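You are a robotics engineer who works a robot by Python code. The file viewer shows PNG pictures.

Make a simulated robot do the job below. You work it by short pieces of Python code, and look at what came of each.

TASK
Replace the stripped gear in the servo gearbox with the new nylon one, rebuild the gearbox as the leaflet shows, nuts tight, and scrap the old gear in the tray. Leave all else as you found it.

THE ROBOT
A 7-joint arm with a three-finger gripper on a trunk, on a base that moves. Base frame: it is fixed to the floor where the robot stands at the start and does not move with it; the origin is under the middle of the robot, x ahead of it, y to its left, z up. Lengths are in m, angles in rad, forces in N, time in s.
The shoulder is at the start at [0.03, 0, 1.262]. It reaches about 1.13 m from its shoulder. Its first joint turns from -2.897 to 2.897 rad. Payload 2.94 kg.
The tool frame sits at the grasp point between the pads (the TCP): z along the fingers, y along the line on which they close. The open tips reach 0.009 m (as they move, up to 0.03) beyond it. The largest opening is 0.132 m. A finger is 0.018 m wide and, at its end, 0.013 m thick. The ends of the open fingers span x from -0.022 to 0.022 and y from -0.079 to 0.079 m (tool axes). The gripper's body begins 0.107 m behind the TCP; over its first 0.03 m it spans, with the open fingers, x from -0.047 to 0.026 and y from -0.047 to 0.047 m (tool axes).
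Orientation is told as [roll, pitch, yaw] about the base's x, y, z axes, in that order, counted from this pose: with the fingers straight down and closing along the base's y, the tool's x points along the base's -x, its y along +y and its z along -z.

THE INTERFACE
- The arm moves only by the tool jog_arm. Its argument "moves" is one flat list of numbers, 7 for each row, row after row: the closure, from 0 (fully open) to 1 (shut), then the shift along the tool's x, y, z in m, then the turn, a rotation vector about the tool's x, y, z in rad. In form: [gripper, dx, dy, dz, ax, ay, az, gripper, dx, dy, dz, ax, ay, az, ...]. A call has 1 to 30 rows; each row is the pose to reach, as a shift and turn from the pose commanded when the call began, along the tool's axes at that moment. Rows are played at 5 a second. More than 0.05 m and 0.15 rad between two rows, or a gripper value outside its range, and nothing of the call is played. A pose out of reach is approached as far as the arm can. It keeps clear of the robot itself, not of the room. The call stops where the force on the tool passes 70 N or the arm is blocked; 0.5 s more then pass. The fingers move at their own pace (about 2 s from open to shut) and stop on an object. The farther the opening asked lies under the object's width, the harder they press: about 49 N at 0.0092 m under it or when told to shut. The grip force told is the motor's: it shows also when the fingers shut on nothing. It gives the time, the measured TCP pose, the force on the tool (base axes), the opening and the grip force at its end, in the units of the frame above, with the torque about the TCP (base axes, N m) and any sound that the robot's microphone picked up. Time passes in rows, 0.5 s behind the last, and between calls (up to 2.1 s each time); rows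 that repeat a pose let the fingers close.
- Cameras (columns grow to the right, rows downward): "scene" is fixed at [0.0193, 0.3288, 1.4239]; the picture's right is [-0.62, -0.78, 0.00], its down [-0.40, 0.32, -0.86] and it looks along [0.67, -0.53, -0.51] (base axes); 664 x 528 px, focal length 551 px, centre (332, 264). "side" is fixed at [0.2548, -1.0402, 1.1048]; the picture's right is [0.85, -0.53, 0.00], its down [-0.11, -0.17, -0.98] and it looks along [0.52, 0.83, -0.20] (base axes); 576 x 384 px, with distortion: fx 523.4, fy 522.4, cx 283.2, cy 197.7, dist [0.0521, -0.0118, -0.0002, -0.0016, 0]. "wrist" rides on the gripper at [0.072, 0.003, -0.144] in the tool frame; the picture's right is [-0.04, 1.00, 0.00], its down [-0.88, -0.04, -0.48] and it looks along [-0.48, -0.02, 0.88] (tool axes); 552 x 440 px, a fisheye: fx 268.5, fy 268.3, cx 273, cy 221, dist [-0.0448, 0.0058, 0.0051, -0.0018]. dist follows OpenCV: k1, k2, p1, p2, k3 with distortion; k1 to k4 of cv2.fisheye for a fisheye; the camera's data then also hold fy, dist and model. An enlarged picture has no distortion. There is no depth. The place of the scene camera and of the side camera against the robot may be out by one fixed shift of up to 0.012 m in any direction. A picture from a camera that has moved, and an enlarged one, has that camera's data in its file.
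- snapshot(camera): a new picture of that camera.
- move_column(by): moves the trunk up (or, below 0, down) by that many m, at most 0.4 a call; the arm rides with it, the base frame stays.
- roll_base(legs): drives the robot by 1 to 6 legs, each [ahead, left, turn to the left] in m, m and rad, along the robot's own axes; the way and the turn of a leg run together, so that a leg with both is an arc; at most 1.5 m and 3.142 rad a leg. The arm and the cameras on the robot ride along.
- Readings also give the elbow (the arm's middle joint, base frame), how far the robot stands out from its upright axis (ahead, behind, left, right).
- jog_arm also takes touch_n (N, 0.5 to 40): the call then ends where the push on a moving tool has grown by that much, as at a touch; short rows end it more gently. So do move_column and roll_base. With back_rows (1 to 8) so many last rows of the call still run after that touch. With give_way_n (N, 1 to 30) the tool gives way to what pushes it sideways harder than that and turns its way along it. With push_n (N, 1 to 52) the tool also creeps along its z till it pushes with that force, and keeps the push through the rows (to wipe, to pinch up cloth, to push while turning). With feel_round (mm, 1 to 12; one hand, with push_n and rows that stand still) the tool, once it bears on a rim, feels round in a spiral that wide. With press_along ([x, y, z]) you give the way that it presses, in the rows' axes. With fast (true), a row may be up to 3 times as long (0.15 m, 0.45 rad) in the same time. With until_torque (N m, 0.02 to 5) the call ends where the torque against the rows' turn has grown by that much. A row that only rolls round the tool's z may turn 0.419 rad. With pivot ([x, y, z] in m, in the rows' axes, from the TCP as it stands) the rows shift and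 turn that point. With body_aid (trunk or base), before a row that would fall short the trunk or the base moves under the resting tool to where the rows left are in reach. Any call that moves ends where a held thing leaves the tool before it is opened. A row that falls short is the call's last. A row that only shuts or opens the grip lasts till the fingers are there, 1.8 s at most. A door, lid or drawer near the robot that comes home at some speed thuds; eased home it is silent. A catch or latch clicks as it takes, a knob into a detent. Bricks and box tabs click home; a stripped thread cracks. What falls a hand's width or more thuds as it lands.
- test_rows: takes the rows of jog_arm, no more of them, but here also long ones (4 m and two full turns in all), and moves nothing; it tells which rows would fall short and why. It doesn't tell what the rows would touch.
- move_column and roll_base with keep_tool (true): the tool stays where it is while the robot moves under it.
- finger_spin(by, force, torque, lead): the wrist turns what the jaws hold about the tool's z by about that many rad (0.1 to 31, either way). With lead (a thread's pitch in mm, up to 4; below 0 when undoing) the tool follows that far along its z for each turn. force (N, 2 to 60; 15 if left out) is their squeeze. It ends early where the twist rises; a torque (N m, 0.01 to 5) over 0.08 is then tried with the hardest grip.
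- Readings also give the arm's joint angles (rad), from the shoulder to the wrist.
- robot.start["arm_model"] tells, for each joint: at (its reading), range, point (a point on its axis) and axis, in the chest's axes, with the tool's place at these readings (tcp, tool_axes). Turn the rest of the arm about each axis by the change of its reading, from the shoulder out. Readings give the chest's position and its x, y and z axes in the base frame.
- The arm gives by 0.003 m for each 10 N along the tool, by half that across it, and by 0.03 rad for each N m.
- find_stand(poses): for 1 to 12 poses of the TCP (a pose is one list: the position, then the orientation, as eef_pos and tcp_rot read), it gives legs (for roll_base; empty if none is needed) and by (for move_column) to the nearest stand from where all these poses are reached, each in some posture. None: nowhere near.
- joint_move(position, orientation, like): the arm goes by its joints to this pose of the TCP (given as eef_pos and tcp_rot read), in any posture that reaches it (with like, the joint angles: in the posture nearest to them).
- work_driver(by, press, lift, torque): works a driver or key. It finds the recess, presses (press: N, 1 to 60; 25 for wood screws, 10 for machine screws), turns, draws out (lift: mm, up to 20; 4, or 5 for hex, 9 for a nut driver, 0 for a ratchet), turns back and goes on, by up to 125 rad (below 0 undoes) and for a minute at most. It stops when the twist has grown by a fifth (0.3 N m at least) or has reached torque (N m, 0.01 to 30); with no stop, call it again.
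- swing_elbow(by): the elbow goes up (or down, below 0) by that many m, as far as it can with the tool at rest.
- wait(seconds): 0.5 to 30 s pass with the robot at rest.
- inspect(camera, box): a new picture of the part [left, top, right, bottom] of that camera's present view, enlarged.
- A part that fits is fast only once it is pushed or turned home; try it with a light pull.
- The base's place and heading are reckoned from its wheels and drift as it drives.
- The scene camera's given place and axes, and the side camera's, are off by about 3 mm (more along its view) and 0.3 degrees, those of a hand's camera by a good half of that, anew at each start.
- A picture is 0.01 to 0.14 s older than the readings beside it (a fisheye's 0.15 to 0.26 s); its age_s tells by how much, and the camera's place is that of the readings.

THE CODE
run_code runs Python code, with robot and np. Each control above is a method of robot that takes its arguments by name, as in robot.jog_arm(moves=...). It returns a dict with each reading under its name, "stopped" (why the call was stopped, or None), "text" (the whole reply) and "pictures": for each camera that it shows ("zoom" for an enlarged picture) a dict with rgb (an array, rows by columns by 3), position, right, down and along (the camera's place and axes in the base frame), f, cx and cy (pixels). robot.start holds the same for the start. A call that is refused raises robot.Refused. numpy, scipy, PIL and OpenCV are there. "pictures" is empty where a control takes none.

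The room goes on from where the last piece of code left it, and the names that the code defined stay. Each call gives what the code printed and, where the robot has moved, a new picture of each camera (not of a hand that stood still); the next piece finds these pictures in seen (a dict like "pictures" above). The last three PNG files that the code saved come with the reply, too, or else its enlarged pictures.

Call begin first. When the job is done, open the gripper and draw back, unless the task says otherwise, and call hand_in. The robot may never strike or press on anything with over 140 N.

Request:
begin()

```text
The code runs in /workdir/runs/start0.
t: 0.0
eef_pos: [0.3236, -0.4179, 1.0259]
tcp_rot: [0.003, 0.002, 0.0]
force: [0.0, 0.5, 1.0]
ft_torque: [-0.03, -0.03, 0.01]
opening: 0.132
finger_force: 0.0
joint angles: [0.96, 0.253, 0.496, 1.794, 0.002, 0.599, -0.962]
elbow: [0.1679, -0.1954, 1.6144]
trunk travel left (down, up): [-0.325, 0.215]
robot x, y, heading: [-0.0011, 0.0029, 0.001]
stands out: [0.388, 0.27, 0.27, 0.506]
chest position: [0.0039, -0.0025, 1.2618]
chest axes: [[1.0, 0.0, -0.0028], [0.0, 1.0, 0.0023], [0.0028, -0.0023, 1.0]]
at 0 s; pictures: scene, wrist, side
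```

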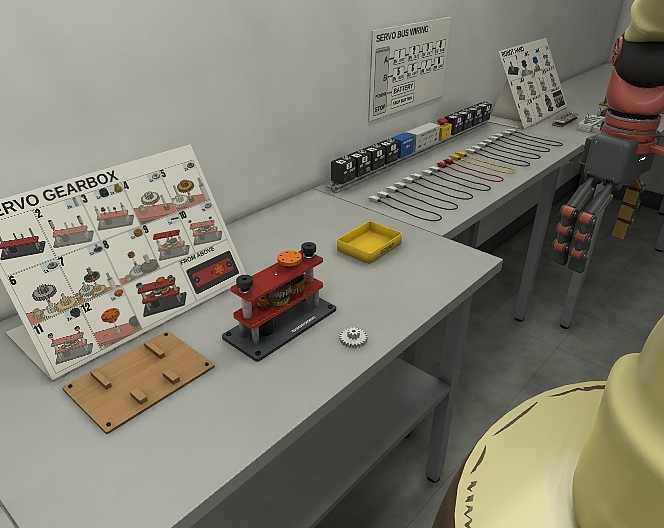

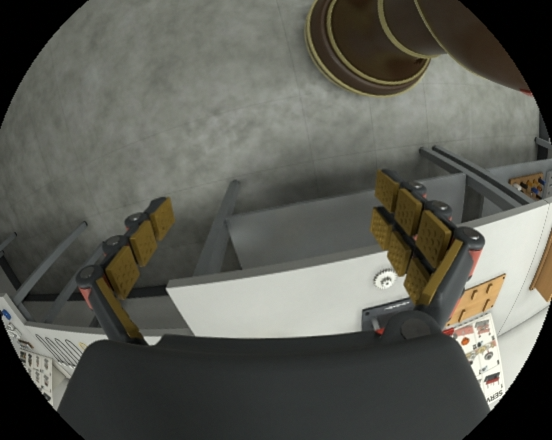

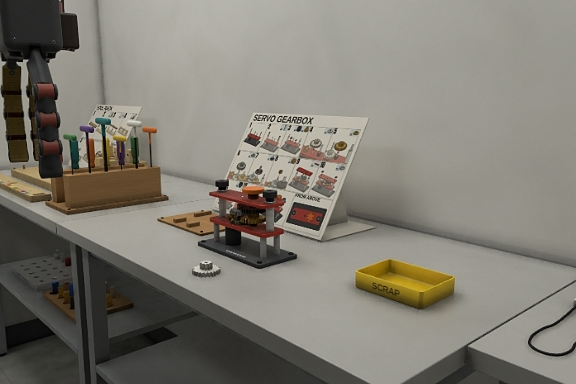

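```python
from PIL import Image
import cv2
def save(p, name, scale=1):
    im = Image.fromarray(np.asarray(p['rgb']).astype(np.uint8))
    if scale!=1: im = im.resize((int(im.width*scale), int(im.height*scale)), Image.LANCZOS)
    im.save(name)
r=robot.inspect(camera='scene', box=[0,140,250,385]); save(r['pictures']['zoom'],'a.png'); print(r['text'])
r=robot.inspect(camera='scene', box=[210,230,380,370]); save(r['pictures']['zoom'],'b.png')
r=robot.inspect(camera='side', box=[180,170,320,290]); save(r['pictures']['zoom'],'c.png')
print(robot.start.keys()); print(robot.start['arm_model'])
print({k:v for k,v in r['pictures']['zoom'].items() if k!='rgb'}, r['pictures']['zoom']['rgb'].shape)
```

```text
2.16 times; it has an f, cx and cy of its own
dict_keys(['stopped', 'text', 't', 'eef_pos', 'tcp_rot', 'force', 'ft_torque', 'opening', 'finger_force', 'joint angles', 'elbow', 'trunk travel left (down, up)', 'robot x, y, heading', 'stands out', 'chest position', 'chest axes', 'pictures', 'arm_model'])
{'at': [0.96028, 0.25237, 0.4955, 1.7935, 0.00105, 0.59812, -0.96115], 'range': [[-2.86234, 2.86234], [-1.46608, 2.05949], [-0.45379, 1.65806], [0.03491, 2.56563], [-2.86234, 2.86234], [-2.00713, 2.00713], [-3.00197, 3.00197]], 'point': [[0.027, 0.0025, -0.1769], [0.0265, 0.0029, 0.0011], [0.0579, -0.0424, 0.2179], [0.1622, -0.1916, 0.3541], [0.2249, -0.2811, 0.269], [0.3164, -0.4115, 0.0379], [0.3167, -0.4117, -0.0321]], 'axis': [[0.0028, -0.0023, -1.0], [0.8193, 0.5733, 0.001], [0.8193, 0.5733, 0.001], [0.8193, 0.5733, 0.001], [0.3261, -0.4647, -0.8233], [0.8198, 0.5726, 0.0016], [0.0044, -0.0036, -1.0]], 'slides': [False, False, False, False, False, False, False], 'tcp': [0.3176, -0.4125, -0.2301], 'tool_axes': [[-1.0, 0.0, -0.0044], [0.0, 1.0, -0.0036], [0.0044, -0.0036, -1.0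]]}
{'position': array([ 0.2548, -1.0402,  1.1048]), 'right': array([ 0.8493, -0.5279,  0.    ]), 'down': array([-0.1051, -0.1691, -0.98  ]), 'along': array([ 0.5174,  0.8323, -0.1991]), 'f': 1674.5, 'cx': 393.5, 'cy': 88.6, 'age_s': 0.116} (384, 576, 3)
at 0 s; pictures: a.png, b.png, c.png
```

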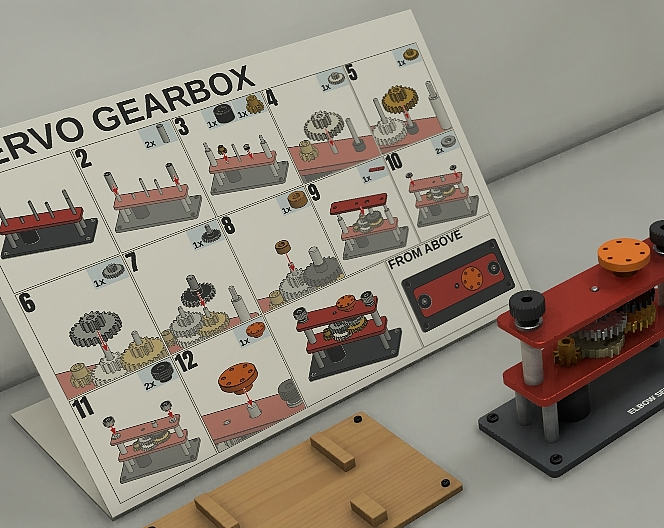

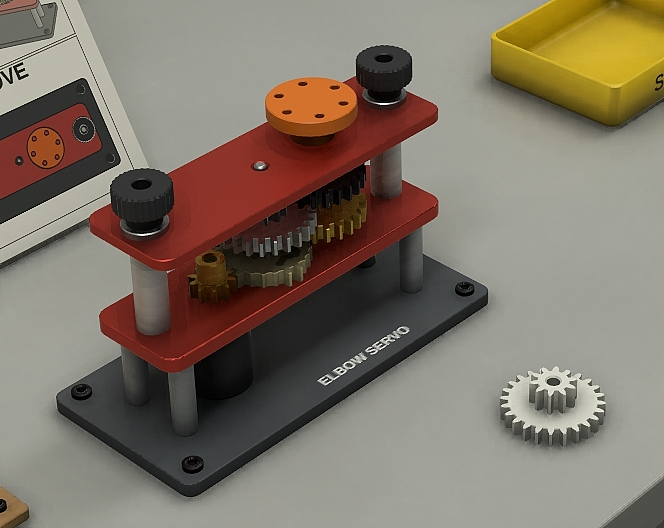

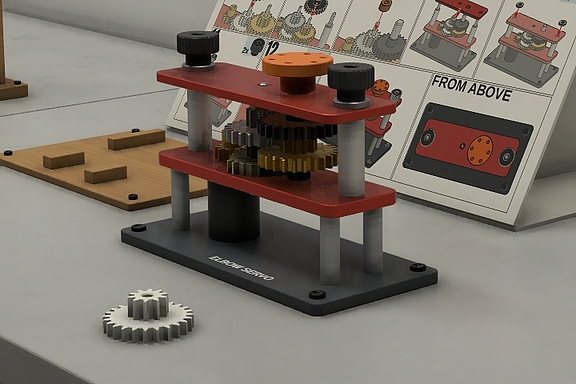

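```python
def zoom(cam, box, name=None, scale=1):
    r=robot.inspect(camera=cam, box=[int(b) for b in box]); p=r['pictures']['zoom']
    if name: save(p,name,scale)
    return p
zoom('scene',[0,185,110,275],'a.png',1.5)
zoom('scene',[100,155,210,245],'b.png',1.5)
zoom('scene',[5,245,115,335],'c.png',1.5)
```

```text
at 0 s; pictures: a.png, b.png, c.png
```

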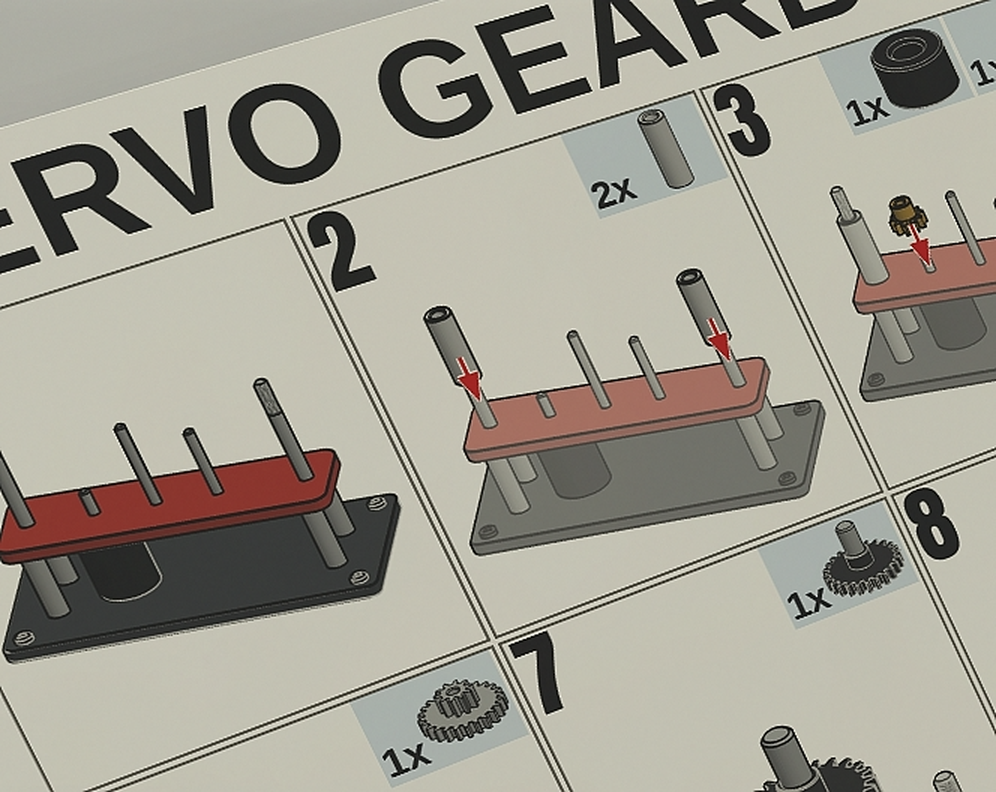

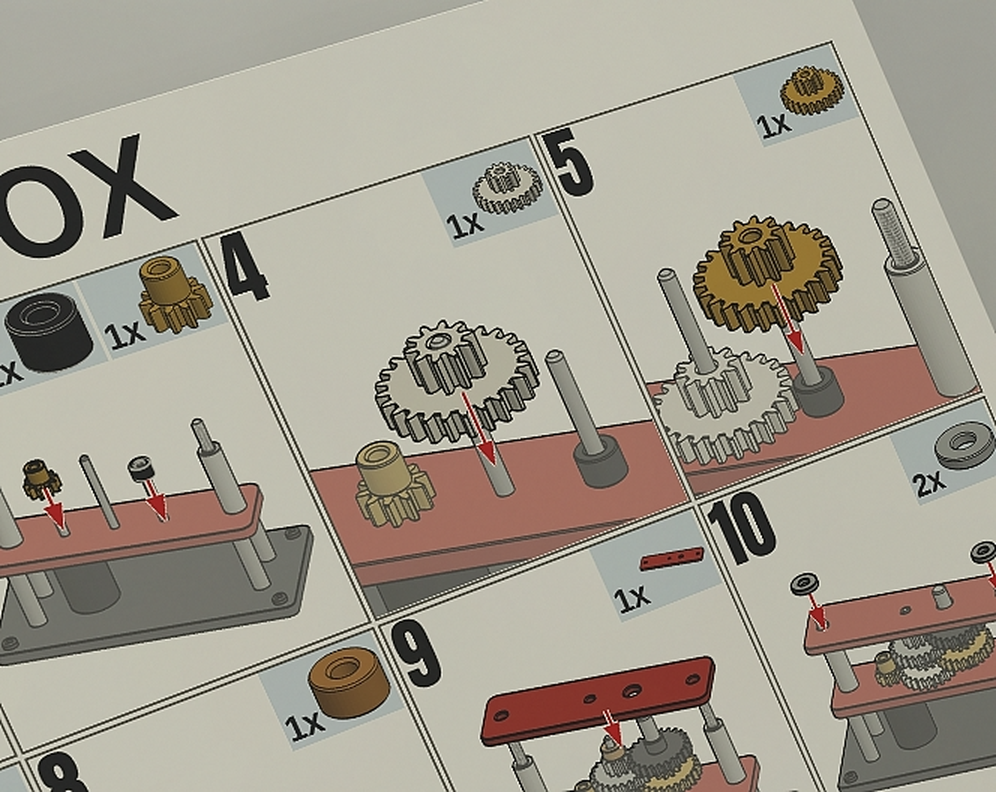

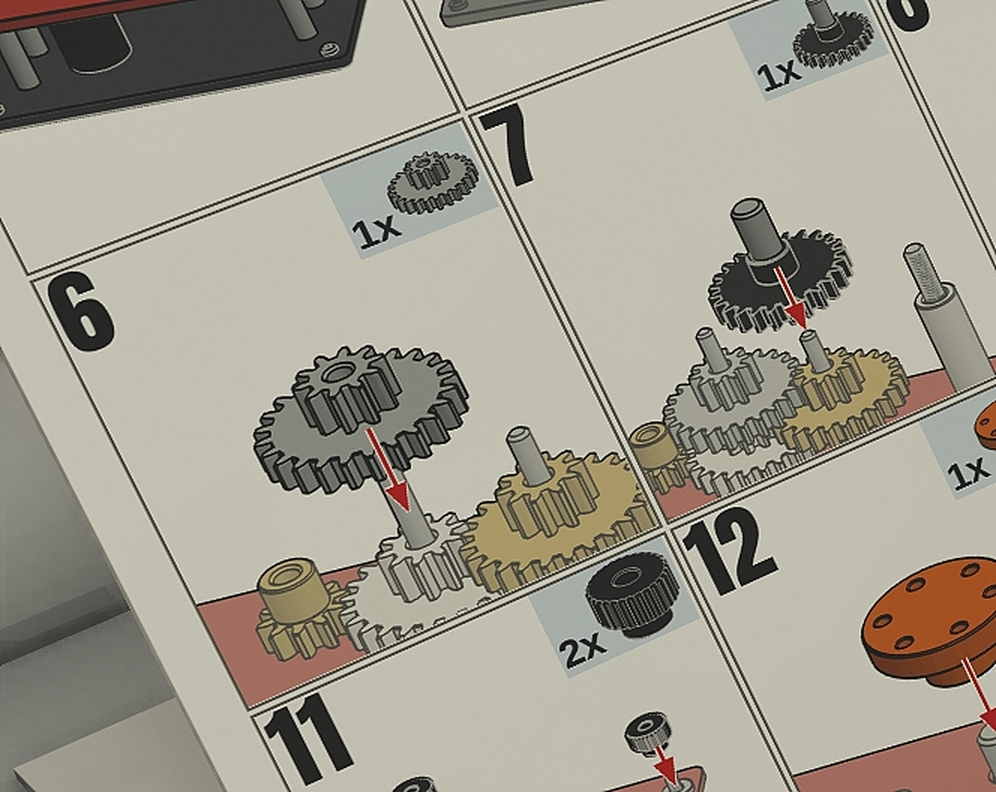

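```python
zoom('scene',[95,205,205,295],'a.png',1.5)
zoom('scene',[30,290,140,380],'b.png',1.5)
zoom('scene',[130,240,240,330],'c.png',1.5)
```

```text
at 0 s; pictures: a.png, b.png, c.png
```

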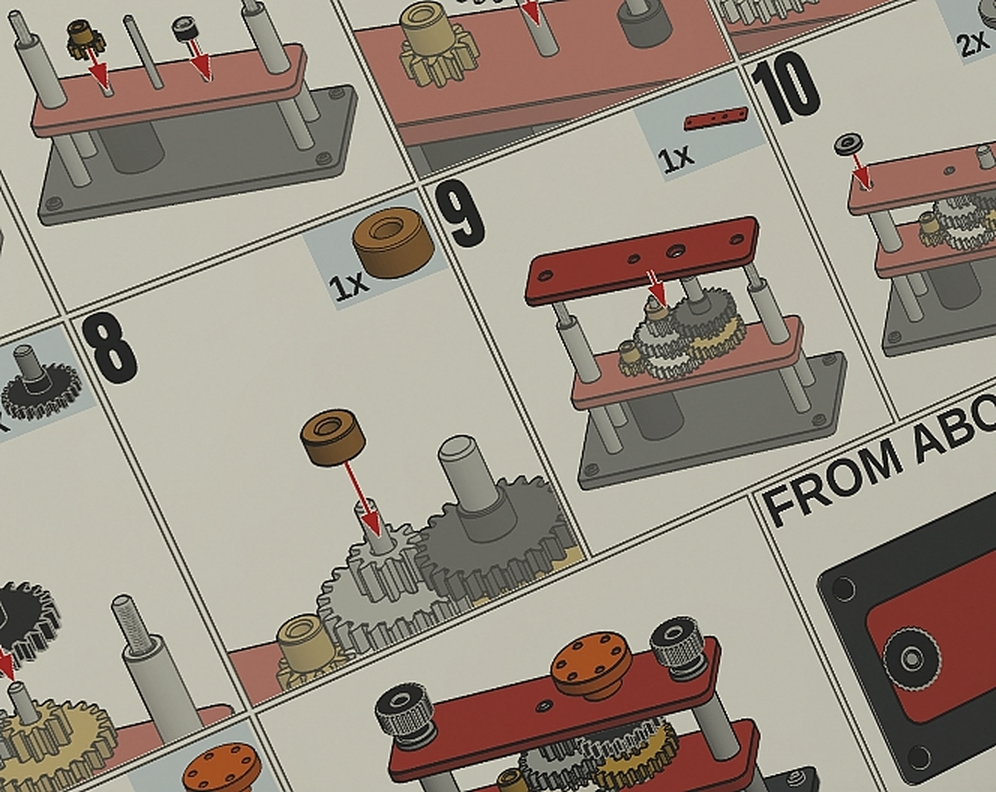

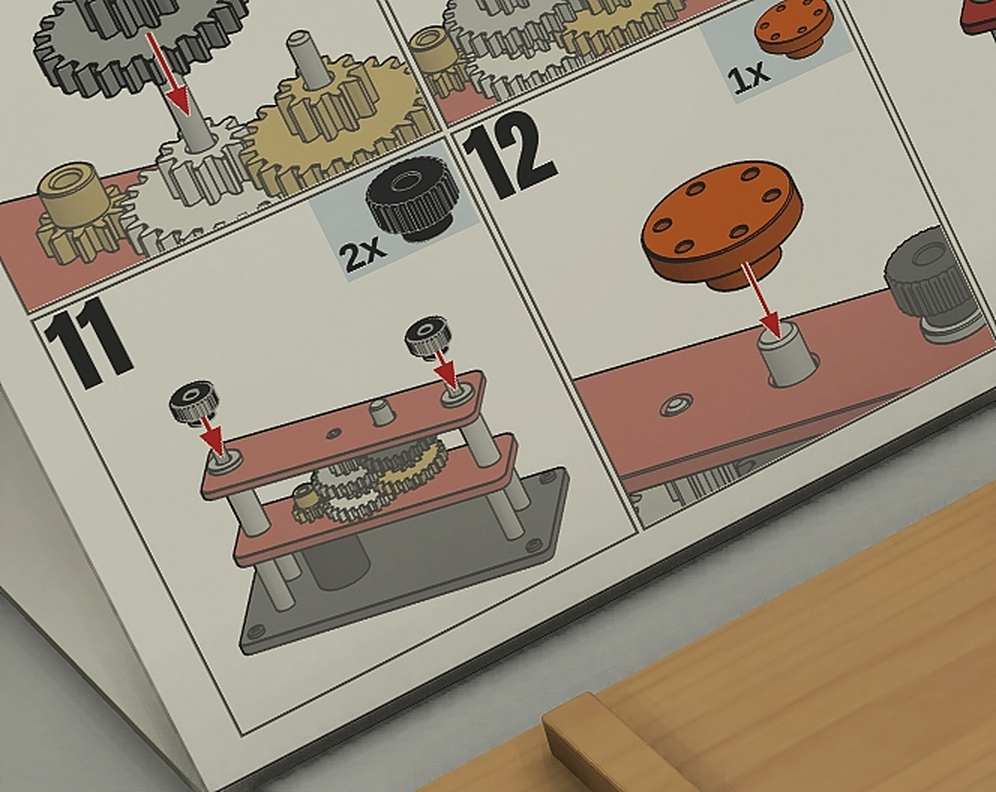

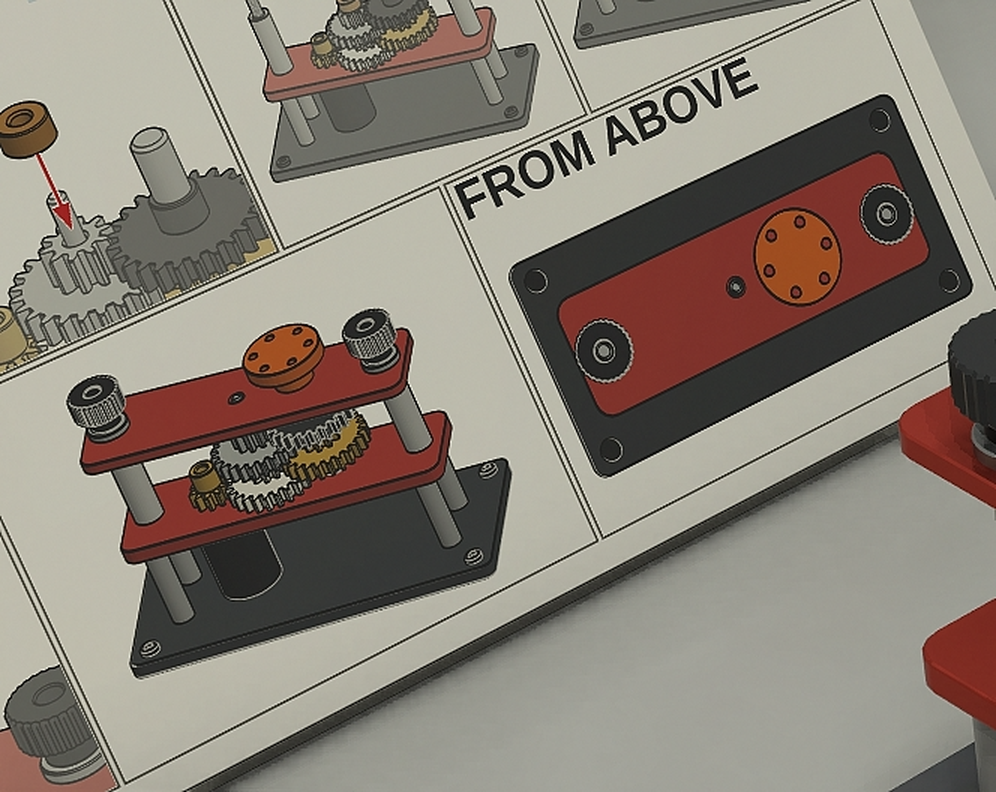

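```python
Z={}
Z['s1']=zoom('scene',[222,236,333,324],'a.png',1.5)
Z['d1']=zoom('side',[200,176,296,240],'b.png',1.8)
Z['s2']=zoom('scene',[55,315,225,445],'c.png',1.5)
for k,p in Z.items(): print(k,{kk:v for kk,v in p.items() if kk!='rgb'})
for k,p in robot.start['pictures'].items(): print(k,{kk:v for kk,v in p.items() if kk!='rgb'})
```

```text
s1 {'position': array([0.0193, 0.3288, 1.4239]), 'right': array([-0.6224, -0.7827,  0.    ]), 'down': array([-0.4025,  0.32  , -0.8577]), 'along': array([ 0.6713, -0.5338, -0.5142]), 'f': 3296.9, 'cx': 658.0, 'cy': 168.3, 'age_s': 0.099}
d1 {'position': array([ 0.2548, -1.0402,  1.1048]), 'right': array([ 0.8493, -0.5279,  0.    ]), 'down': array([-0.1051, -0.1691, -0.98  ]), 'along': array([ 0.5174,  0.8323, -0.1991]), 'f': 3137.5, 'cx': 498.5, 'cy': 130.1, 'age_s': 0.116}
s2 {'position': array([0.0193, 0.3288, 1.4239]), 'right': array([-0.6224, -0.7827,  0.    ]), 'down': array([-0.4025,  0.32  , -0.8577]), 'along': array([ 0.6713, -0.5338, -0.5142]), 'f': 2152.7, 'cx': 1081.9, 'cy': -189.1, 'age_s': 0.099}
scene {'position': array([0.0193, 0.3288, 1.4239]), 'right': array([-0.6224, -0.7827,  0.    ]), 'down': array([-0.4025,  0.32  , -0.8577]), 'along': array([ 0.6713, -0.5338, -0.5142]), 'f': 551.1, 'cx': 332.0, 'cy': 264.0, 'age_s': 0.099}
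wrist {'position': array([ 0.2527, -0.414 ,  1.1691]), 'right': array([4.310e-02, 9.991e-01, 1.000e-04]), 'down': array([ 0.8796, -0.0381,  0.4742]), 'along': array([ 0.4738, -0.0203, -0.8805]), 'f': 268.5, 'cx': 273.0, 'cy': 221.0, 'fy': 268.3, 'dist': array([-0.0448,  0.0058,  0.0051, -0.0018]), 'model': 'fisheye', 'age_s': 0.179}
side {'position': array([ 0.2548, -1.0402,  1.1048]), 'right': array([ 0.8493, -0.5279,  0.    ]), 'down': array([-0.1051, -0.1691, -0.98  ]), 'along': array([ 0.5174,  0.8323, -0.1991]), 'f': 523.4, 'cx': 283.2, 'cy': 197.7, 'fy': 522.4, 'dist': array([ 0.0521, -0.0118, -0.0002, -0.0016,  0.    ]), 'model': 'radial', 'age_s': 0.116}
at 0 s; pictures: a.png, b.png, c.png
```

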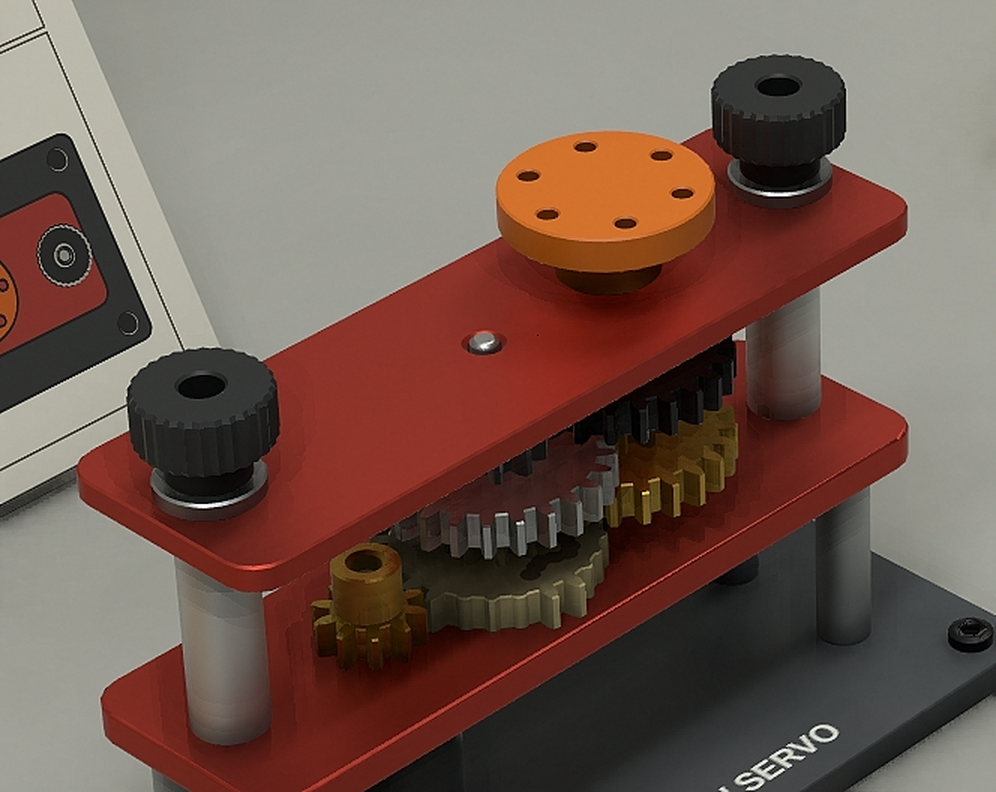

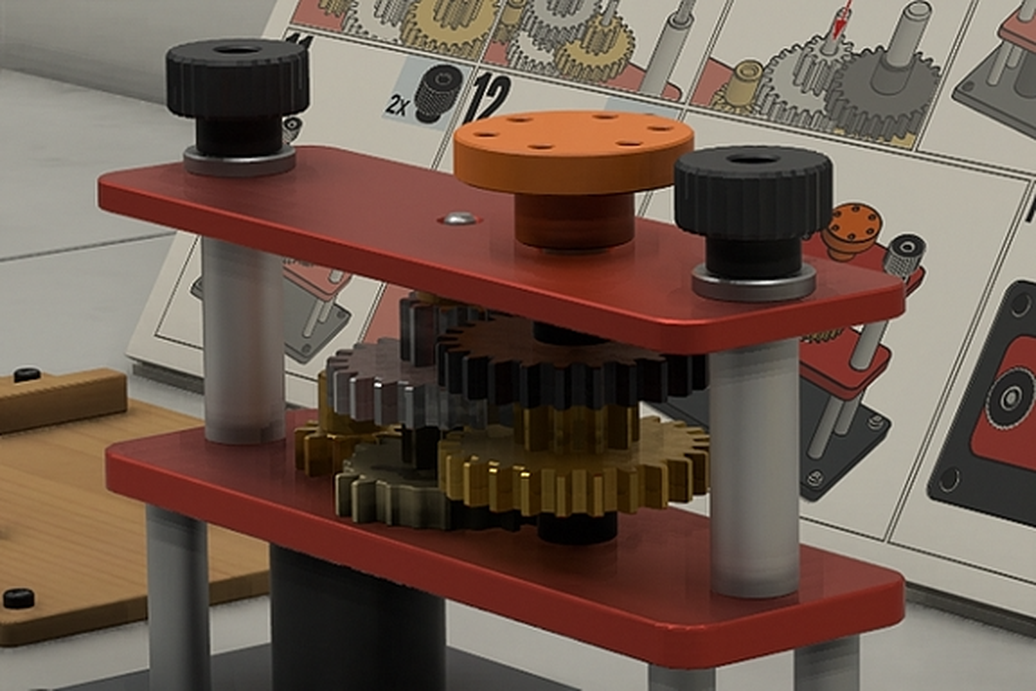

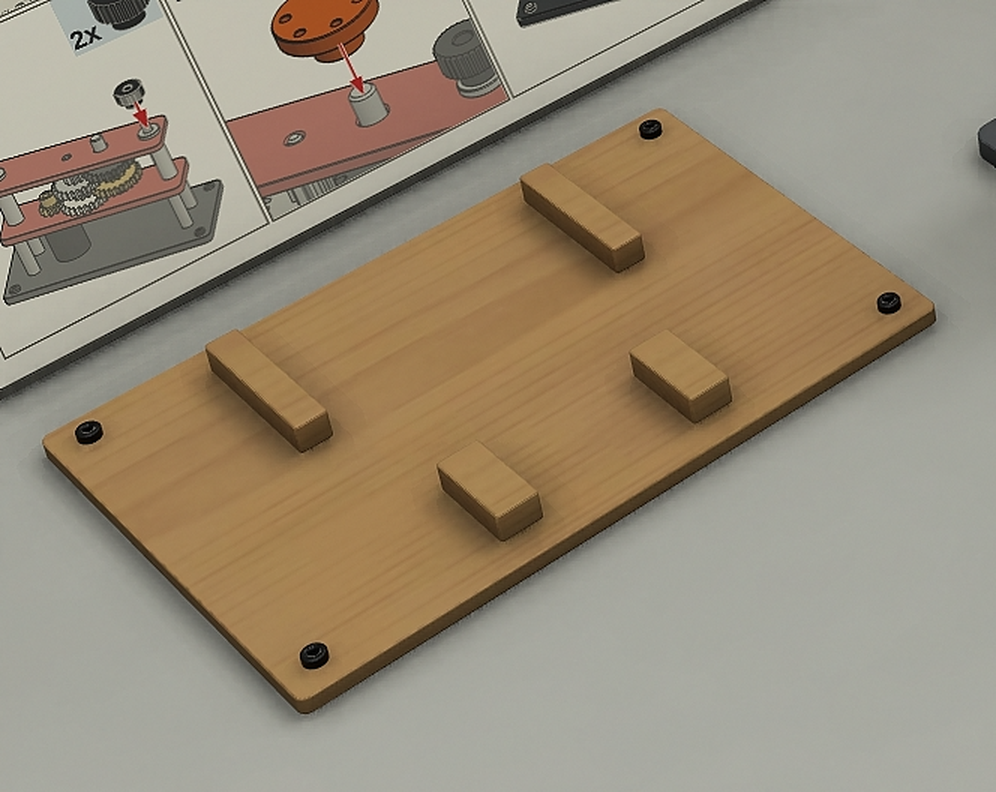

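```python
def ray(p,u,v,s=1.0):
    u=(u+0.5)/s-0.5; v=(v+0.5)/s-0.5
    if p.get('model')=='fisheye':
        K=np.array([[p['f'],0,p['cx']],[0,p['fy'],p['cy']],[0,0,1]])
        x,y=cv2.fisheye.undistortPoints(np.array([[[u,v]]],float),K,np.array(p['dist']))[0,0]
    elif p.get('model')=='radial':
        K=np.array([[p['f'],0,p['cx']],[0,p['fy'],p['cy']],[0,0,1]])
        x,y=cv2.undistortPoints(np.array([[[u,v]]],float),K,np.array(p['dist']))[0,0]
    else:
        x=(u-p['cx'])/p['f']; y=(v-p['cy'])/p['f']
    d=p['along']+x*p['right']+y*p['down']
    return np.array(p['position']), d/np.linalg.norm(d)
def proj(p,X,s=1.0):
    X=np.atleast_2d(X)-p['position']
    c=np.stack([X@p['right'],X@p['down'],X@p['along']],1)
    if p.get('model')=='fisheye':
        K=np.array([[p['f'],0,p['cx']],[0,p['fy'],p['cy']],[0,0,1]])
        uv=cv2.fisheye.projectPoints(c[None].astype(float),np.zeros(3),np.zeros(3),K,np.array(p['dist']))[0][0]
    elif p.get('model')=='radial':
        K=np.array([[p['f'],0,p['cx']],[0,p['fy'],p['cy']],[0,0,1]])
        uv=cv2.projectPoints(c.astype(float),np.zeros(3),np.zeros(3),K,np.array(p['dist']))[0][:,0]
    else:
        uv=np.stack([p['cx']+p['f']*c[:,0]/c[:,2],p['cy']+p['f']*c[:,1]/c[:,2]],1)
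    return (uv+0.5)*s-0.5
def tri(*rays):
    A=np.zeros((3,3)); b=np.zeros(3)
    for o,d in rays:
        M=np.eye(3)-np.outer(d,d); A+=M; b+=M@o
    X=np.linalg.solve(A,b)
    return X,[float(np.linalg.norm(np.cross(X-o,d))) for o,d in rays]
def onz(r,z):
    o,d=r; return o+d*(z-o[2])/d[2]
np.set_printoptions(precision=4,suppress=True,linewidth=160)
for n,a,b in [('nutL',(201,384),(237,49)),('nutR',(779,86),(753,158)),('horn',(606,185),(574,131)),('pinA',(484,341),(459,217))]:
    print(n,tri(ray(Z['s1'],*a,1.5),ray(Z['d1'],*b,1.8)))
S=robot.start['pictures']
print('new gear',tri(ray(S['scene'],351.5,327.5),ray(S['side'],206,262.5)))
print('tray corner',tri(ray(S['scene'],369,255),ray(S['side'],356,269)))
print('tray corner',tri(ray(S['scene'],403,234),ray(S['side'],422,292)))
```

```text
nutL (array([ 0.7236, -0.0434,  0.9223]), [0.0030146489060152966, 0.0030146489060153304])
nutR (array([ 0.75  , -0.1976,  0.9222]), [0.00245964282816381, 0.0024596428281638493])
horn (array([ 0.7414, -0.1479,  0.9202]), [0.0025568124994382866, 0.002556812499438056])
pinA (array([ 0.7356, -0.1134,  0.8991]), [0.0027681245502592794, 0.002768124550259006])
new gear (array([ 0.6192, -0.1967,  0.8051]), [0.006150750711380121, 0.006150750711380019])
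tray corner (array([ 0.7984, -0.3954,  0.8125]), [0.0010000962815452027, 0.0010000962815453795])
tray corner (array([ 0.8198, -0.523 ,  0.8124]), [0.0008141299723874683, 0.0008141299723871841])
at 0 s; pictures: none, as the robot has not moved
```

```python
from scipy.spatial.transform import Rotation as Rot
R0=np.diag([-1.,1,-1])
def Rof(rpy): return Rot.from_euler('xyz',rpy).as_matrix()@R0
def rpyof(R): return Rot.from_matrix(R@R0.T).as_euler('xyz')
for n,uv in [('b1',(90,433)),('b2',(651,130)),('b3',(889,303)),('b4',(314,656))]:
    print(n,onz(ray(Z['s2'],*uv,1.5),0.80))
for uv in [(337,240),(369,221),(403,234),(369,255)]: print('tray',onz(ray(S['scene'],*uv),0.8125))
for uv in [(502,258),(172,527),(318,187),(55,380),(245,278),(192,145)]: print('table',uv,onz(ray(S['scene'],*uv),0.79))
print(robot.find_stand(poses=[[0.74,-0.12,0.85,0,0,0.17],[0.74,-0.12,1.02,0,0,0.17],[0.75,0.15,0.80,0,0,0.17],[0.62,-0.2,0.8,0,0,0.17]])['text'])
print(robot.find_stand(poses=[[0.84,-0.45,0.82,0,0,0.0]])['text'])
print(robot.find_stand(poses=[[0.83,-0.44,0.82,0,-0.3,-0.5]])['text'])
```

```text
b1 [0.7964 0.248  0.8   ]
b2 [0.8263 0.0716 0.8   ]
b3 [0.7081 0.0515 0.8   ]
b4 [0.6782 0.228  0.8   ]
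tray [ 0.8953 -0.3826  0.8125]
tray [ 0.9227 -0.5068  0.8125]
tray [ 0.821  -0.5239  0.8125]
tray [ 0.7968 -0.3943  0.8125]
table (502, 258) [ 0.6266 -0.649   0.79  ]
table (172, 527) [0.4723 0.2232 0.79  ]
table (318, 187) [ 1.2142 -0.5691  0.79  ]
table (55, 380) [0.84   0.2622 0.79  ]
table (245, 278) [ 0.9173 -0.1468  0.79  ]
table (192, 145) [ 1.7849 -0.4497  0.79  ]
legs: [[0.075, 0.0, 0.0]]
by: 0.0
legs: [[0.225, -0.15, 0.0]]
by: 0.0
legs: [[0.15, -0.075, 0.0]]
by: 0.0
at 0 s; pictures: scene, wrist, side
```

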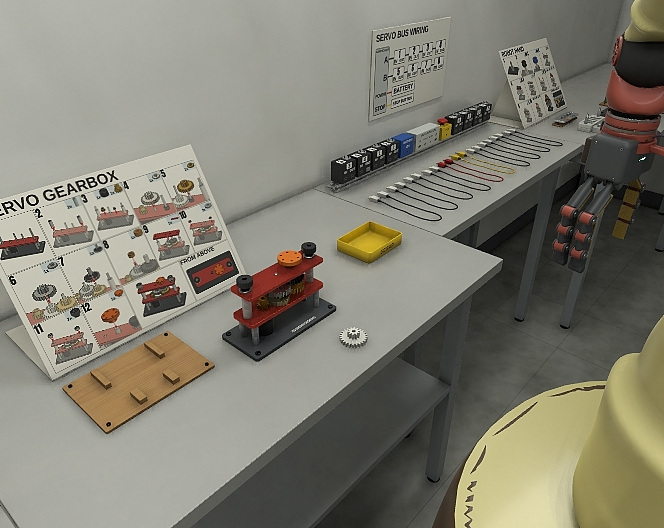

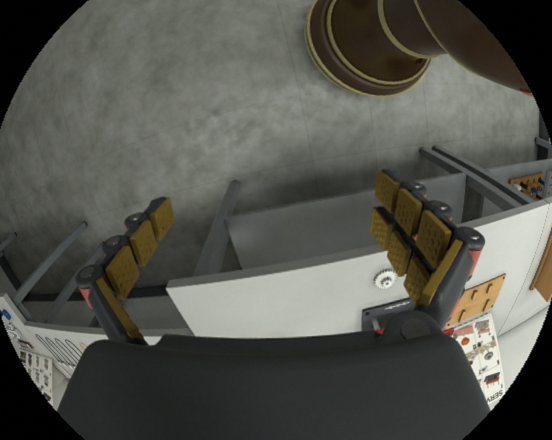

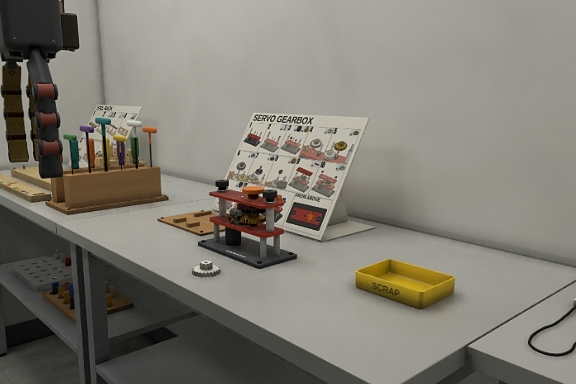

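```python
AM=robot.start['arm_model']
from scipy.optimize import least_squares
def fk(q):
    p=np.array(AM['tcp']); R=np.array(AM['tool_axes']).T
    el=np.array(AM['point'][3])
    for i in range(6,-1,-1):
        a=np.array(AM['axis'][i]); a=a/np.linalg.norm(a); o=np.array(AM['point'][i])
        M=Rot.from_rotvec(a*(q[i]-AM['at'][i])).as_matrix()
        p=M@(p-o)+o; R=M@R
        if i<3: el=M@(el-o)+o
    return p,R,el
lo=np.array(AM['range'])[:,0]; hi=np.array(AM['range'])[:,1]
def ik(p,R,q0):
    def f(q):
        pp,RR,_=fk(q)
        return np.r_[(pp-p)*10,Rot.from_matrix(RR@R.T).as_rotvec(),0.003*(q-q0)]
    s=least_squares(f,np.clip(q0,lo+1e-3,hi-1e-3),bounds=(lo,hi))
    return s.x,np.linalg.norm(s.fun[:6])
q0=np.array([0,0.5,0.5,1.5,0,0.6,0])
for base,hz in [((0.16,-0.12),1.262),((0.16,-0.12),1.16),((0.16,-0.12),1.06)]:
    print(base,hz)
    for n,p in [('gb',[0.74,-0.12,0.85]),('gbhi',[0.74,-0.12,1.05]),('board',[0.8,0.2,0.8]),('new',[0.62,-0.2,0.8]),('tray',[0.85,-0.45,0.81])]:
        q,e=ik(np.array(p)-[base[0],base[1],hz],Rof([0,0,0.17]),q0)
        print('  ',n,q,round(e,4),fk(q)[2])
```

```text
(0.16, -0.12) 1.262
   gb [ 0.0045  0.6188  0.6119  1.5118  0.0059  0.4018 -0.18  ] 0.0 [0.3803 0.0018 0.2196]
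   gbhi [ 0.0054  0.3073  0.4792  1.6529  0.0036  0.7048 -0.1781] 0.0 [0.2809 0.0023 0.3434]
   board [-0.4781  1.0002  0.4134  1.1044  0.0057  0.6249  0.3034] 0.0 [0.3951 0.1944 0.1164]
   new [ 0.1881  0.5428  0.7778  1.6822  0.0123  0.1419 -0.3702] 0.0 [ 0.3623 -0.0606  0.2087]
   tray [ 0.4648  1.1257  0.3109  0.9519  0.0012  0.7565 -0.6357] 0.0 [ 0.4098 -0.1892  0.0876]
(0.16, -0.12) 1.16
   gb [ 0.005   0.4428  0.5541  1.6068  0.0045  0.5406 -0.1788] 0.0 [0.3319 0.0021 0.2905]
   gbhi [ 0.0058  0.2035  0.3943  1.6468  0.0029  0.8997 -0.1776] 0.0 [0.2309 0.0026 0.3821]
   board [-0.4776  0.8189  0.4053  1.1999  0.0051  0.7188  0.3037] 0.0 [0.3703 0.1816 0.1912]
   new [ 0.1885  0.3353  0.6949  1.8306  0.0062  0.2839 -0.3644] 0.0 [ 0.3073 -0.0501  0.2926]
   tray [ 0.4649  0.9469  0.314   1.0418  0.0011  0.8423 -0.6356] 0.0 [ 0.39   -0.1792  0.1617]
(0.16, -0.12) 1.06
   gb [ 0.0054  0.3047  0.4779  1.6531  0.0035  0.7085 -0.1781] 0.0 [0.2798 0.0024 0.3443]
   gbhi [ 0.0062  0.1433  0.3088  1.5864  0.0026  1.1058 -0.1773] 0.0 [0.1924 0.0028 0.4059]
   board [-0.4771  0.679   0.3688  1.2514  0.0045  0.8437  0.3041] 0.0 [0.3411 0.1665 0.2513]
   new [ 0.1889  0.1609  0.5908  1.9243  0.0039  0.4686 -0.3623] 0.0 [ 0.2405 -0.0373  0.3575]
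   tray [ 0.465   0.8145  0.2856  1.0837  0.001   0.9611 -0.6356] 0.0 [ 0.3663 -0.1673  0.2202]
at 0 s; pictures: none, as the robot has not moved
```

```python
r=robot.roll_base(legs=[[0.16,-0.12,0.0]]); print(r['text'])
print(r.keys())
```

```text
t: 2.2
eef_pos: [0.4799, -0.5411, 1.0258]
tcp_rot: [0.002, 0.003, -0.003]
force: [0.3, -0.4, -0.2]
ft_torque: [-0.01, 0.03, -0.03]
opening: 0.132
finger_force: 0.1
joint angles: [0.96, 0.255, 0.494, 1.791, 0.0, 0.602, -0.96]
elbow: [0.3186, -0.319, 1.6154]
trunk travel left (down, up): [-0.325, 0.215]
robot x, y, heading: [0.1564, -0.1206, -0.001]
stands out: [0.389, 0.287, 0.271, 0.506]
chest position: [0.1613, -0.1248, 1.261]
chest axes: [[1.0, -0.0041, -0.0033], [0.0041, 1.0, 0.0028], [0.0033, -0.0028, 1.0]]
dict_keys(['stopped', 'text', 't', 'eef_pos', 'tcp_rot', 'force', 'ft_torque', 'opening', 'finger_force', 'joint angles', 'elbow', 'trunk travel left (down, up)', 'robot x, y, heading', 'stands out', 'chest position', 'chest axes', 'pictures'])
at 2 s; pictures: scene, wrist, side
```

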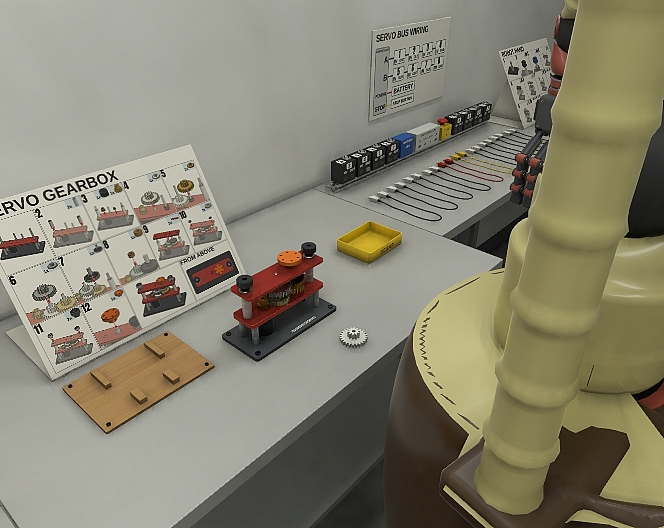

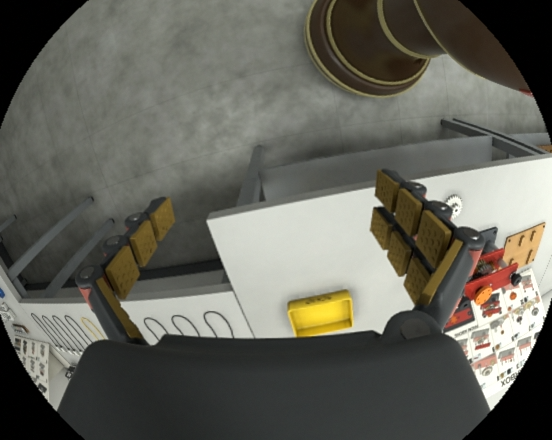

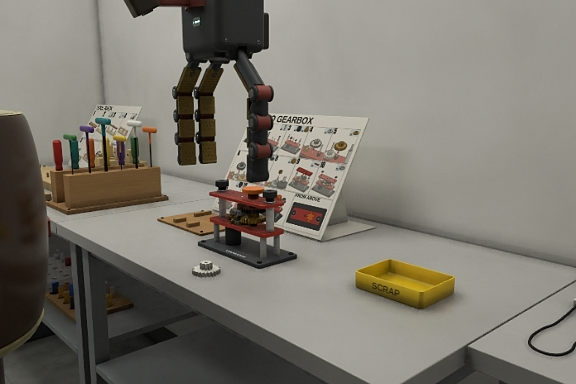

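```python
class St: pass
st=St(); st.g=0.0; st.r=r; st.cp=None; st.cR=None
def meas(r=None):
    r=r or st.r
    return np.array(r['eef_pos']),Rof(r['tcp_rot'])
def brief(r,tag=''):
    print(tag,'t%.1f'%r['t'],'p',np.array(r['eef_pos']),'rot',np.array(r['tcp_rot']),'F',np.array(r['force']),'T',np.array(r['ft_torque']),'open %.4f'%r['opening'],'ff %.1f'%r['finger_force'],'| stop:',r['stopped'])
    known=('t:','eef_pos','tcp_rot','force:','ft_torque','opening','finger_force','joint angles','elbow','trunk travel','robot x','stands out','chest')
    for l in r['text'].split('\n'):
        if l.strip() and not l.startswith(known): print('    >>',l)
def sync():
    st.cp,st.cR=meas()
def rows_to(wps,step=0.03,astep=0.12):
    # wps: list of (p,R,g[,hold]) in base frame; rows relative to commanded pose
    rows=[]; p0,Rr=st.cp,st.cR; pa,Ra=p0,Rr
    for w in wps:
        p,R,g=w[:3]; p=np.array(p,float)
        dv=Rot.from_matrix(Ra.T@R).as_rotvec()
        n=max(1,int(np.ceil(np.linalg.norm(p-pa)/step-1e-9)),int(np.ceil(np.linalg.norm(dv)/astep-1e-9)))
        for i in range(1,n+1):
            pi=pa+(p-pa)*i/n; Ri=Ra@Rot.from_rotvec(dv*i/n).as_matrix()
            rows.append((pi,Ri,g))
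        for i in range(w[3] if len(w)>3 else 0): rows.append((p,R,g))
        pa,Ra=p,R
    return rows
def play(rows,quiet=False,**kw):
    while rows:
        ch,rows=rows[:30],rows[30:]
        mv=[]
        for p,R,g in ch:
            mv+=[float(g)]+list(map(float,st.cR.T@(p-st.cp)))+list(map(float,Rot.from_matrix(st.cR.T@R).as_rotvec()))
        r=robot.jog_arm(moves=mv,**kw); st.r=r; st.g=ch[-1][2]
        if r['stopped'] or 'push_n' in kw or 'give_way_n' in kw:
            sync()
            if r['stopped']: break
        else: st.cp,st.cR=ch[-1][0],ch[-1][1]
    if not quiet: brief(r)
    return r
def go(p=None,R=None,g=None,step=0.03,astep=0.12,hold=0,quiet=False,**kw):
    p=st.cp if p is None else np.array(p,float); R=st.cR if R is None else R; g=st.g if g is None else g
    return play(rows_to([(p,R,g,hold)],step,astep),quiet=quiet,**kw)
def Ry(yaw): return Rof([0,0,yaw])
sync()
r=go([0.50,-0.54,1.03],Ry(1.15)); print(r['text']); print(r['eef_pos'],r['tcp_rot'],r['joint angles'])
ims=[]; GZ={}
for g in [0.0,0.5,0.65,0.8,0.9,1.0]:
    r=go(g=g,hold=2)
    c=proj(S['side'],r['eef_pos'])[0]
    p=zoom('side',[c[0]-105,c[1]-110,c[0]+105,c[1]+30]); GZ[g]=(p,r)
    ims.append(p['rgb'])
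Image.fromarray(np.vstack([np.hstack(ims[:2]),np.hstack(ims[2:4]),np.hstack(ims[4:])])).save('a.png')
```

```text
t5.3 p [ 0.4966 -0.5377  1.0323] rot [0.003 0.    1.152] F [-0.4 -0.3  0.2] T [0.06 0.02 0.  ] open 0.1320 ff 0.1 | stop: None
    >> joints allow a turn about the tool's z of: [5.061, -0.873]
t: 5.3
eef_pos: [0.4966, -0.5377, 1.0323]
tcp_rot: [0.003, 0.0, 1.152]
force: [-0.4, -0.3, 0.2]
ft_torque: [0.06, 0.02, 0.0]
opening: 0.132
finger_force: 0.1
joint angles: [0.925, 0.26, 0.489, 1.766, -0.005, 0.625, -2.077]
elbow: [0.3292, -0.3155, 1.613]
joints allow a turn about the tool's z of: [5.061, -0.873]
trunk travel left (down, up): [-0.325, 0.215]
robot x, y, heading: [0.1562, -0.1205, -0.001]
stands out: [0.426, 0.287, 0.271, 0.506]
chest position: [0.1599, -0.1243, 1.2604]
chest axes: [[1.0, -0.0041, -0.0028], [0.0041, 1.0, 0.0022], [0.0028, -0.0022, 1.0]]
[0.4966, -0.5377, 1.0323] [0.003, 0.0, 1.152] [0.925, 0.26, 0.489, 1.766, -0.005, 0.625, -2.077]
 t6.0 p [ 0.4968 -0.5378  1.0322] rot [0.003 0.    1.152] F [-0.9 -0.5  0.6] T [0.04 0.   0.03] open 0.1320 ff 0.0 | stop: None
    >> mean force: [0.44, 0.1, -0.11]
    >> joints allow a turn about the tool's z of: [5.061, -0.873]
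 t8.0 p [ 0.4972 -0.5375  1.0309] rot [0.003 0.    1.152] F [ 0.2 -1.3 -1.4] T [-0.01 -0.02 -0.01] open 0.0655 ff 0.0 | stop: None
    >> mean force: [0.02, -0.03, 0.07]
    >> joints allow a turn about the tool's z of: [5.061, -0.873]
 t9.4 p [ 0.4976 -0.5379  1.0312] rot [0.005 0.    1.152] F [ 0.5  0.  -0.2] T [ 0.01  0.01 -0.03] open 0.0456 ff 0.3 | stop: None
    >> mean force: [0.16, -0.05, -0.12]
    >> joints allow a turn about the tool's z of: [5.061, -0.873]
 t10.8 p [ 0.497  -0.5377  1.0314] rot [-0.002  0.003  1.153] F [-0.6  0.7  0.1] T [-0.02  0.    0.01] open 0.0268 ff 0.0 | stop: None
    >> mean force: [0.12, 0.04, -0.07]
    >> joints allow a turn about the tool's z of: [5.061, -0.873]
 t12.0 p [ 0.497  -0.5375  1.031 ] rot [-0.001  0.003  1.153] F [ 0.2 -0.1 -0.7] T [ 0.    0.02 -0.01] open 0.0128 ff 0.1 | stop: None
    >> mean force: [-0.09, -0.08, 0.07]
    >> joints allow a turn about the tool's z of: [5.061, -0.873]
 t13.2 p [ 0.4973 -0.538   1.0313] rot [-0.001  0.002  1.153] F [ 0.1 -0.6 -0.9] T [-0.01  0.01  0.  ] open 0.0000 ff 40.1 | stop: None
    >> mean force: [-0.16, -0.12, -0.22]
    >> joints allow a turn about the tool's z of: [5.061, -0.873]
at 13 s; pictures: scene, wrist, side, a.png
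```

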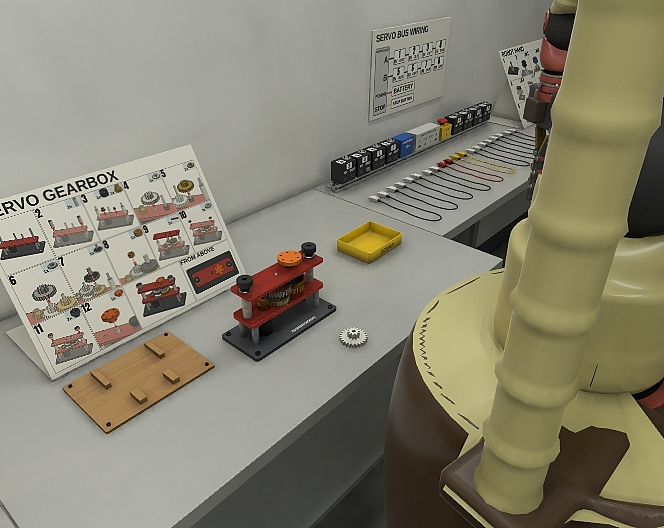

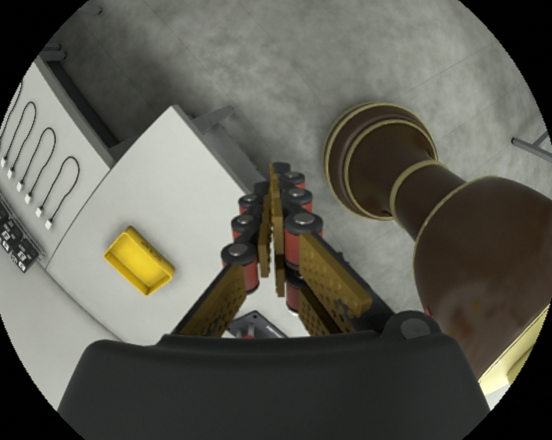

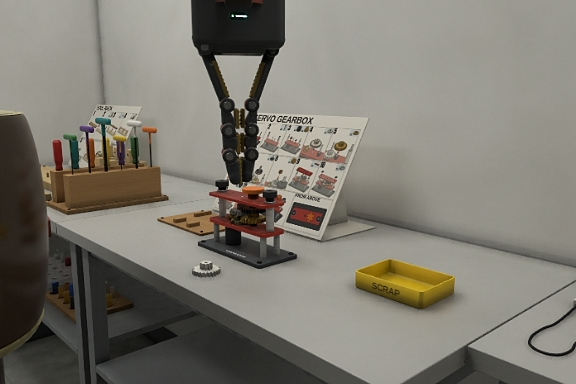

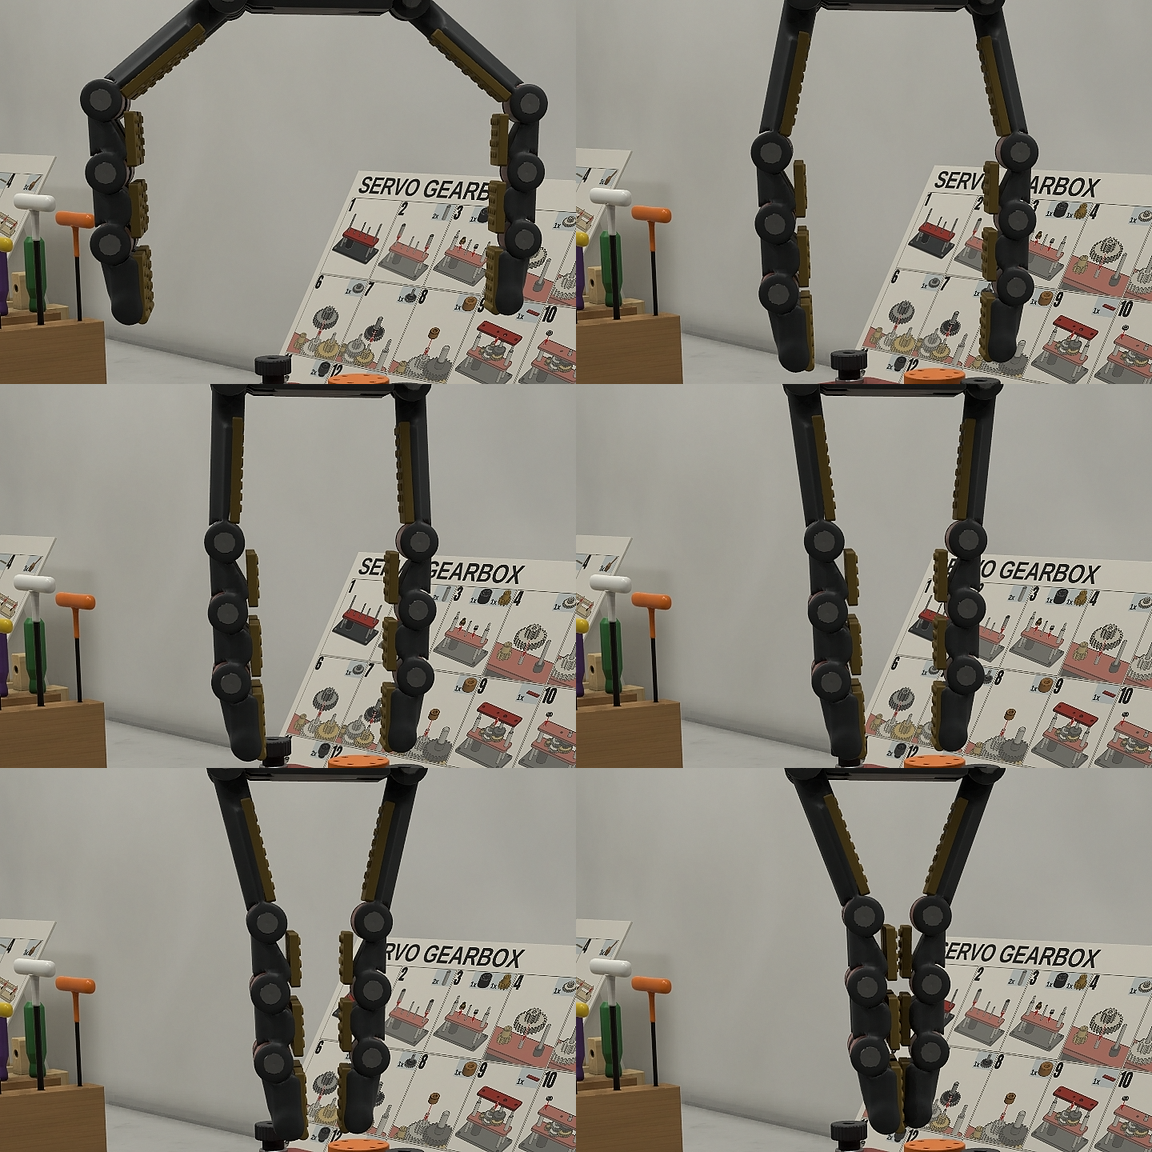

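```python
r=go(g=0.85,hold=2)
c=proj(S['side'],r['eef_pos'])[0]
pz=zoom('side',[c[0]-48,c[1]-24,c[0]+48,c[1]+40],'a.png',2)
P,R=meas()
print(proj(pz,[P,P+R[:,2]*0.03,P+R[:,1]*0.01],2))
pw=zoom('wrist',[210,140,340,244],'b.png',2)
print({k:v for k,v in pw.items() if k!='rgb'})
for zz in [0,0.02,0.025,0.03]:
    print(zz,proj(pw,[P+R@np.array([x,y,zz]) for x,y in [(0.009,-0.01),(-0.009,-0.01),(0.022,0.01),(0.004,0.01),(-0.004,0.01),(-0.022,0.01)]],2).round().tolist())
```

```text
t14.6 p [ 0.4983 -0.5381  1.0315] rot [0.001 0.001 1.151] F [-0.4 -0.4 -0.6] T [ 0.02  0.   -0.03] open 0.0198 ff 0.1 | stop: None
    >> mean force: [-0.13, -0.14, -0.21]
    >> joints allow a turn about the tool's z of: [5.061, -0.873]
[[581.3646 294.2876]
 [587.9678 625.7923]
 [468.2147 296.1837]]
{'position': array([ 0.4675, -0.6035,  1.1738]), 'right': array([-0.8949,  0.4462,  0.0019]), 'down': array([0.3938, 0.7876, 0.4738]), 'along': array([ 0.2099,  0.4248, -0.8806]), 'f': 1075.2, 'cx': 266.8, 'cy': 400.9, 'age_s': 0.191}
0 [[409.0, 646.0], [426.0, 861.0], [684.0, 463.0], [687.0, 697.0], [688.0, 794.0], [690.0, 995.0]]
0.02 [[422.0, 544.0], [436.0, 743.0], [668.0, 376.0], [671.0, 591.0], [672.0, 680.0], [675.0, 868.0]]
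0.025 [[424.0, 521.0], [438.0, 717.0], [665.0, 357.0], [668.0, 568.0], [669.0, 655.0], [671.0, 839.0]]
0.03 [[427.0, 500.0], [441.0, 692.0], [661.0, 339.0], [664.0, 546.0], [666.0, 632.0], [668.0, 813.0]]
at 15 s; pictures: scene, wrist, side, a.png, b.png
```

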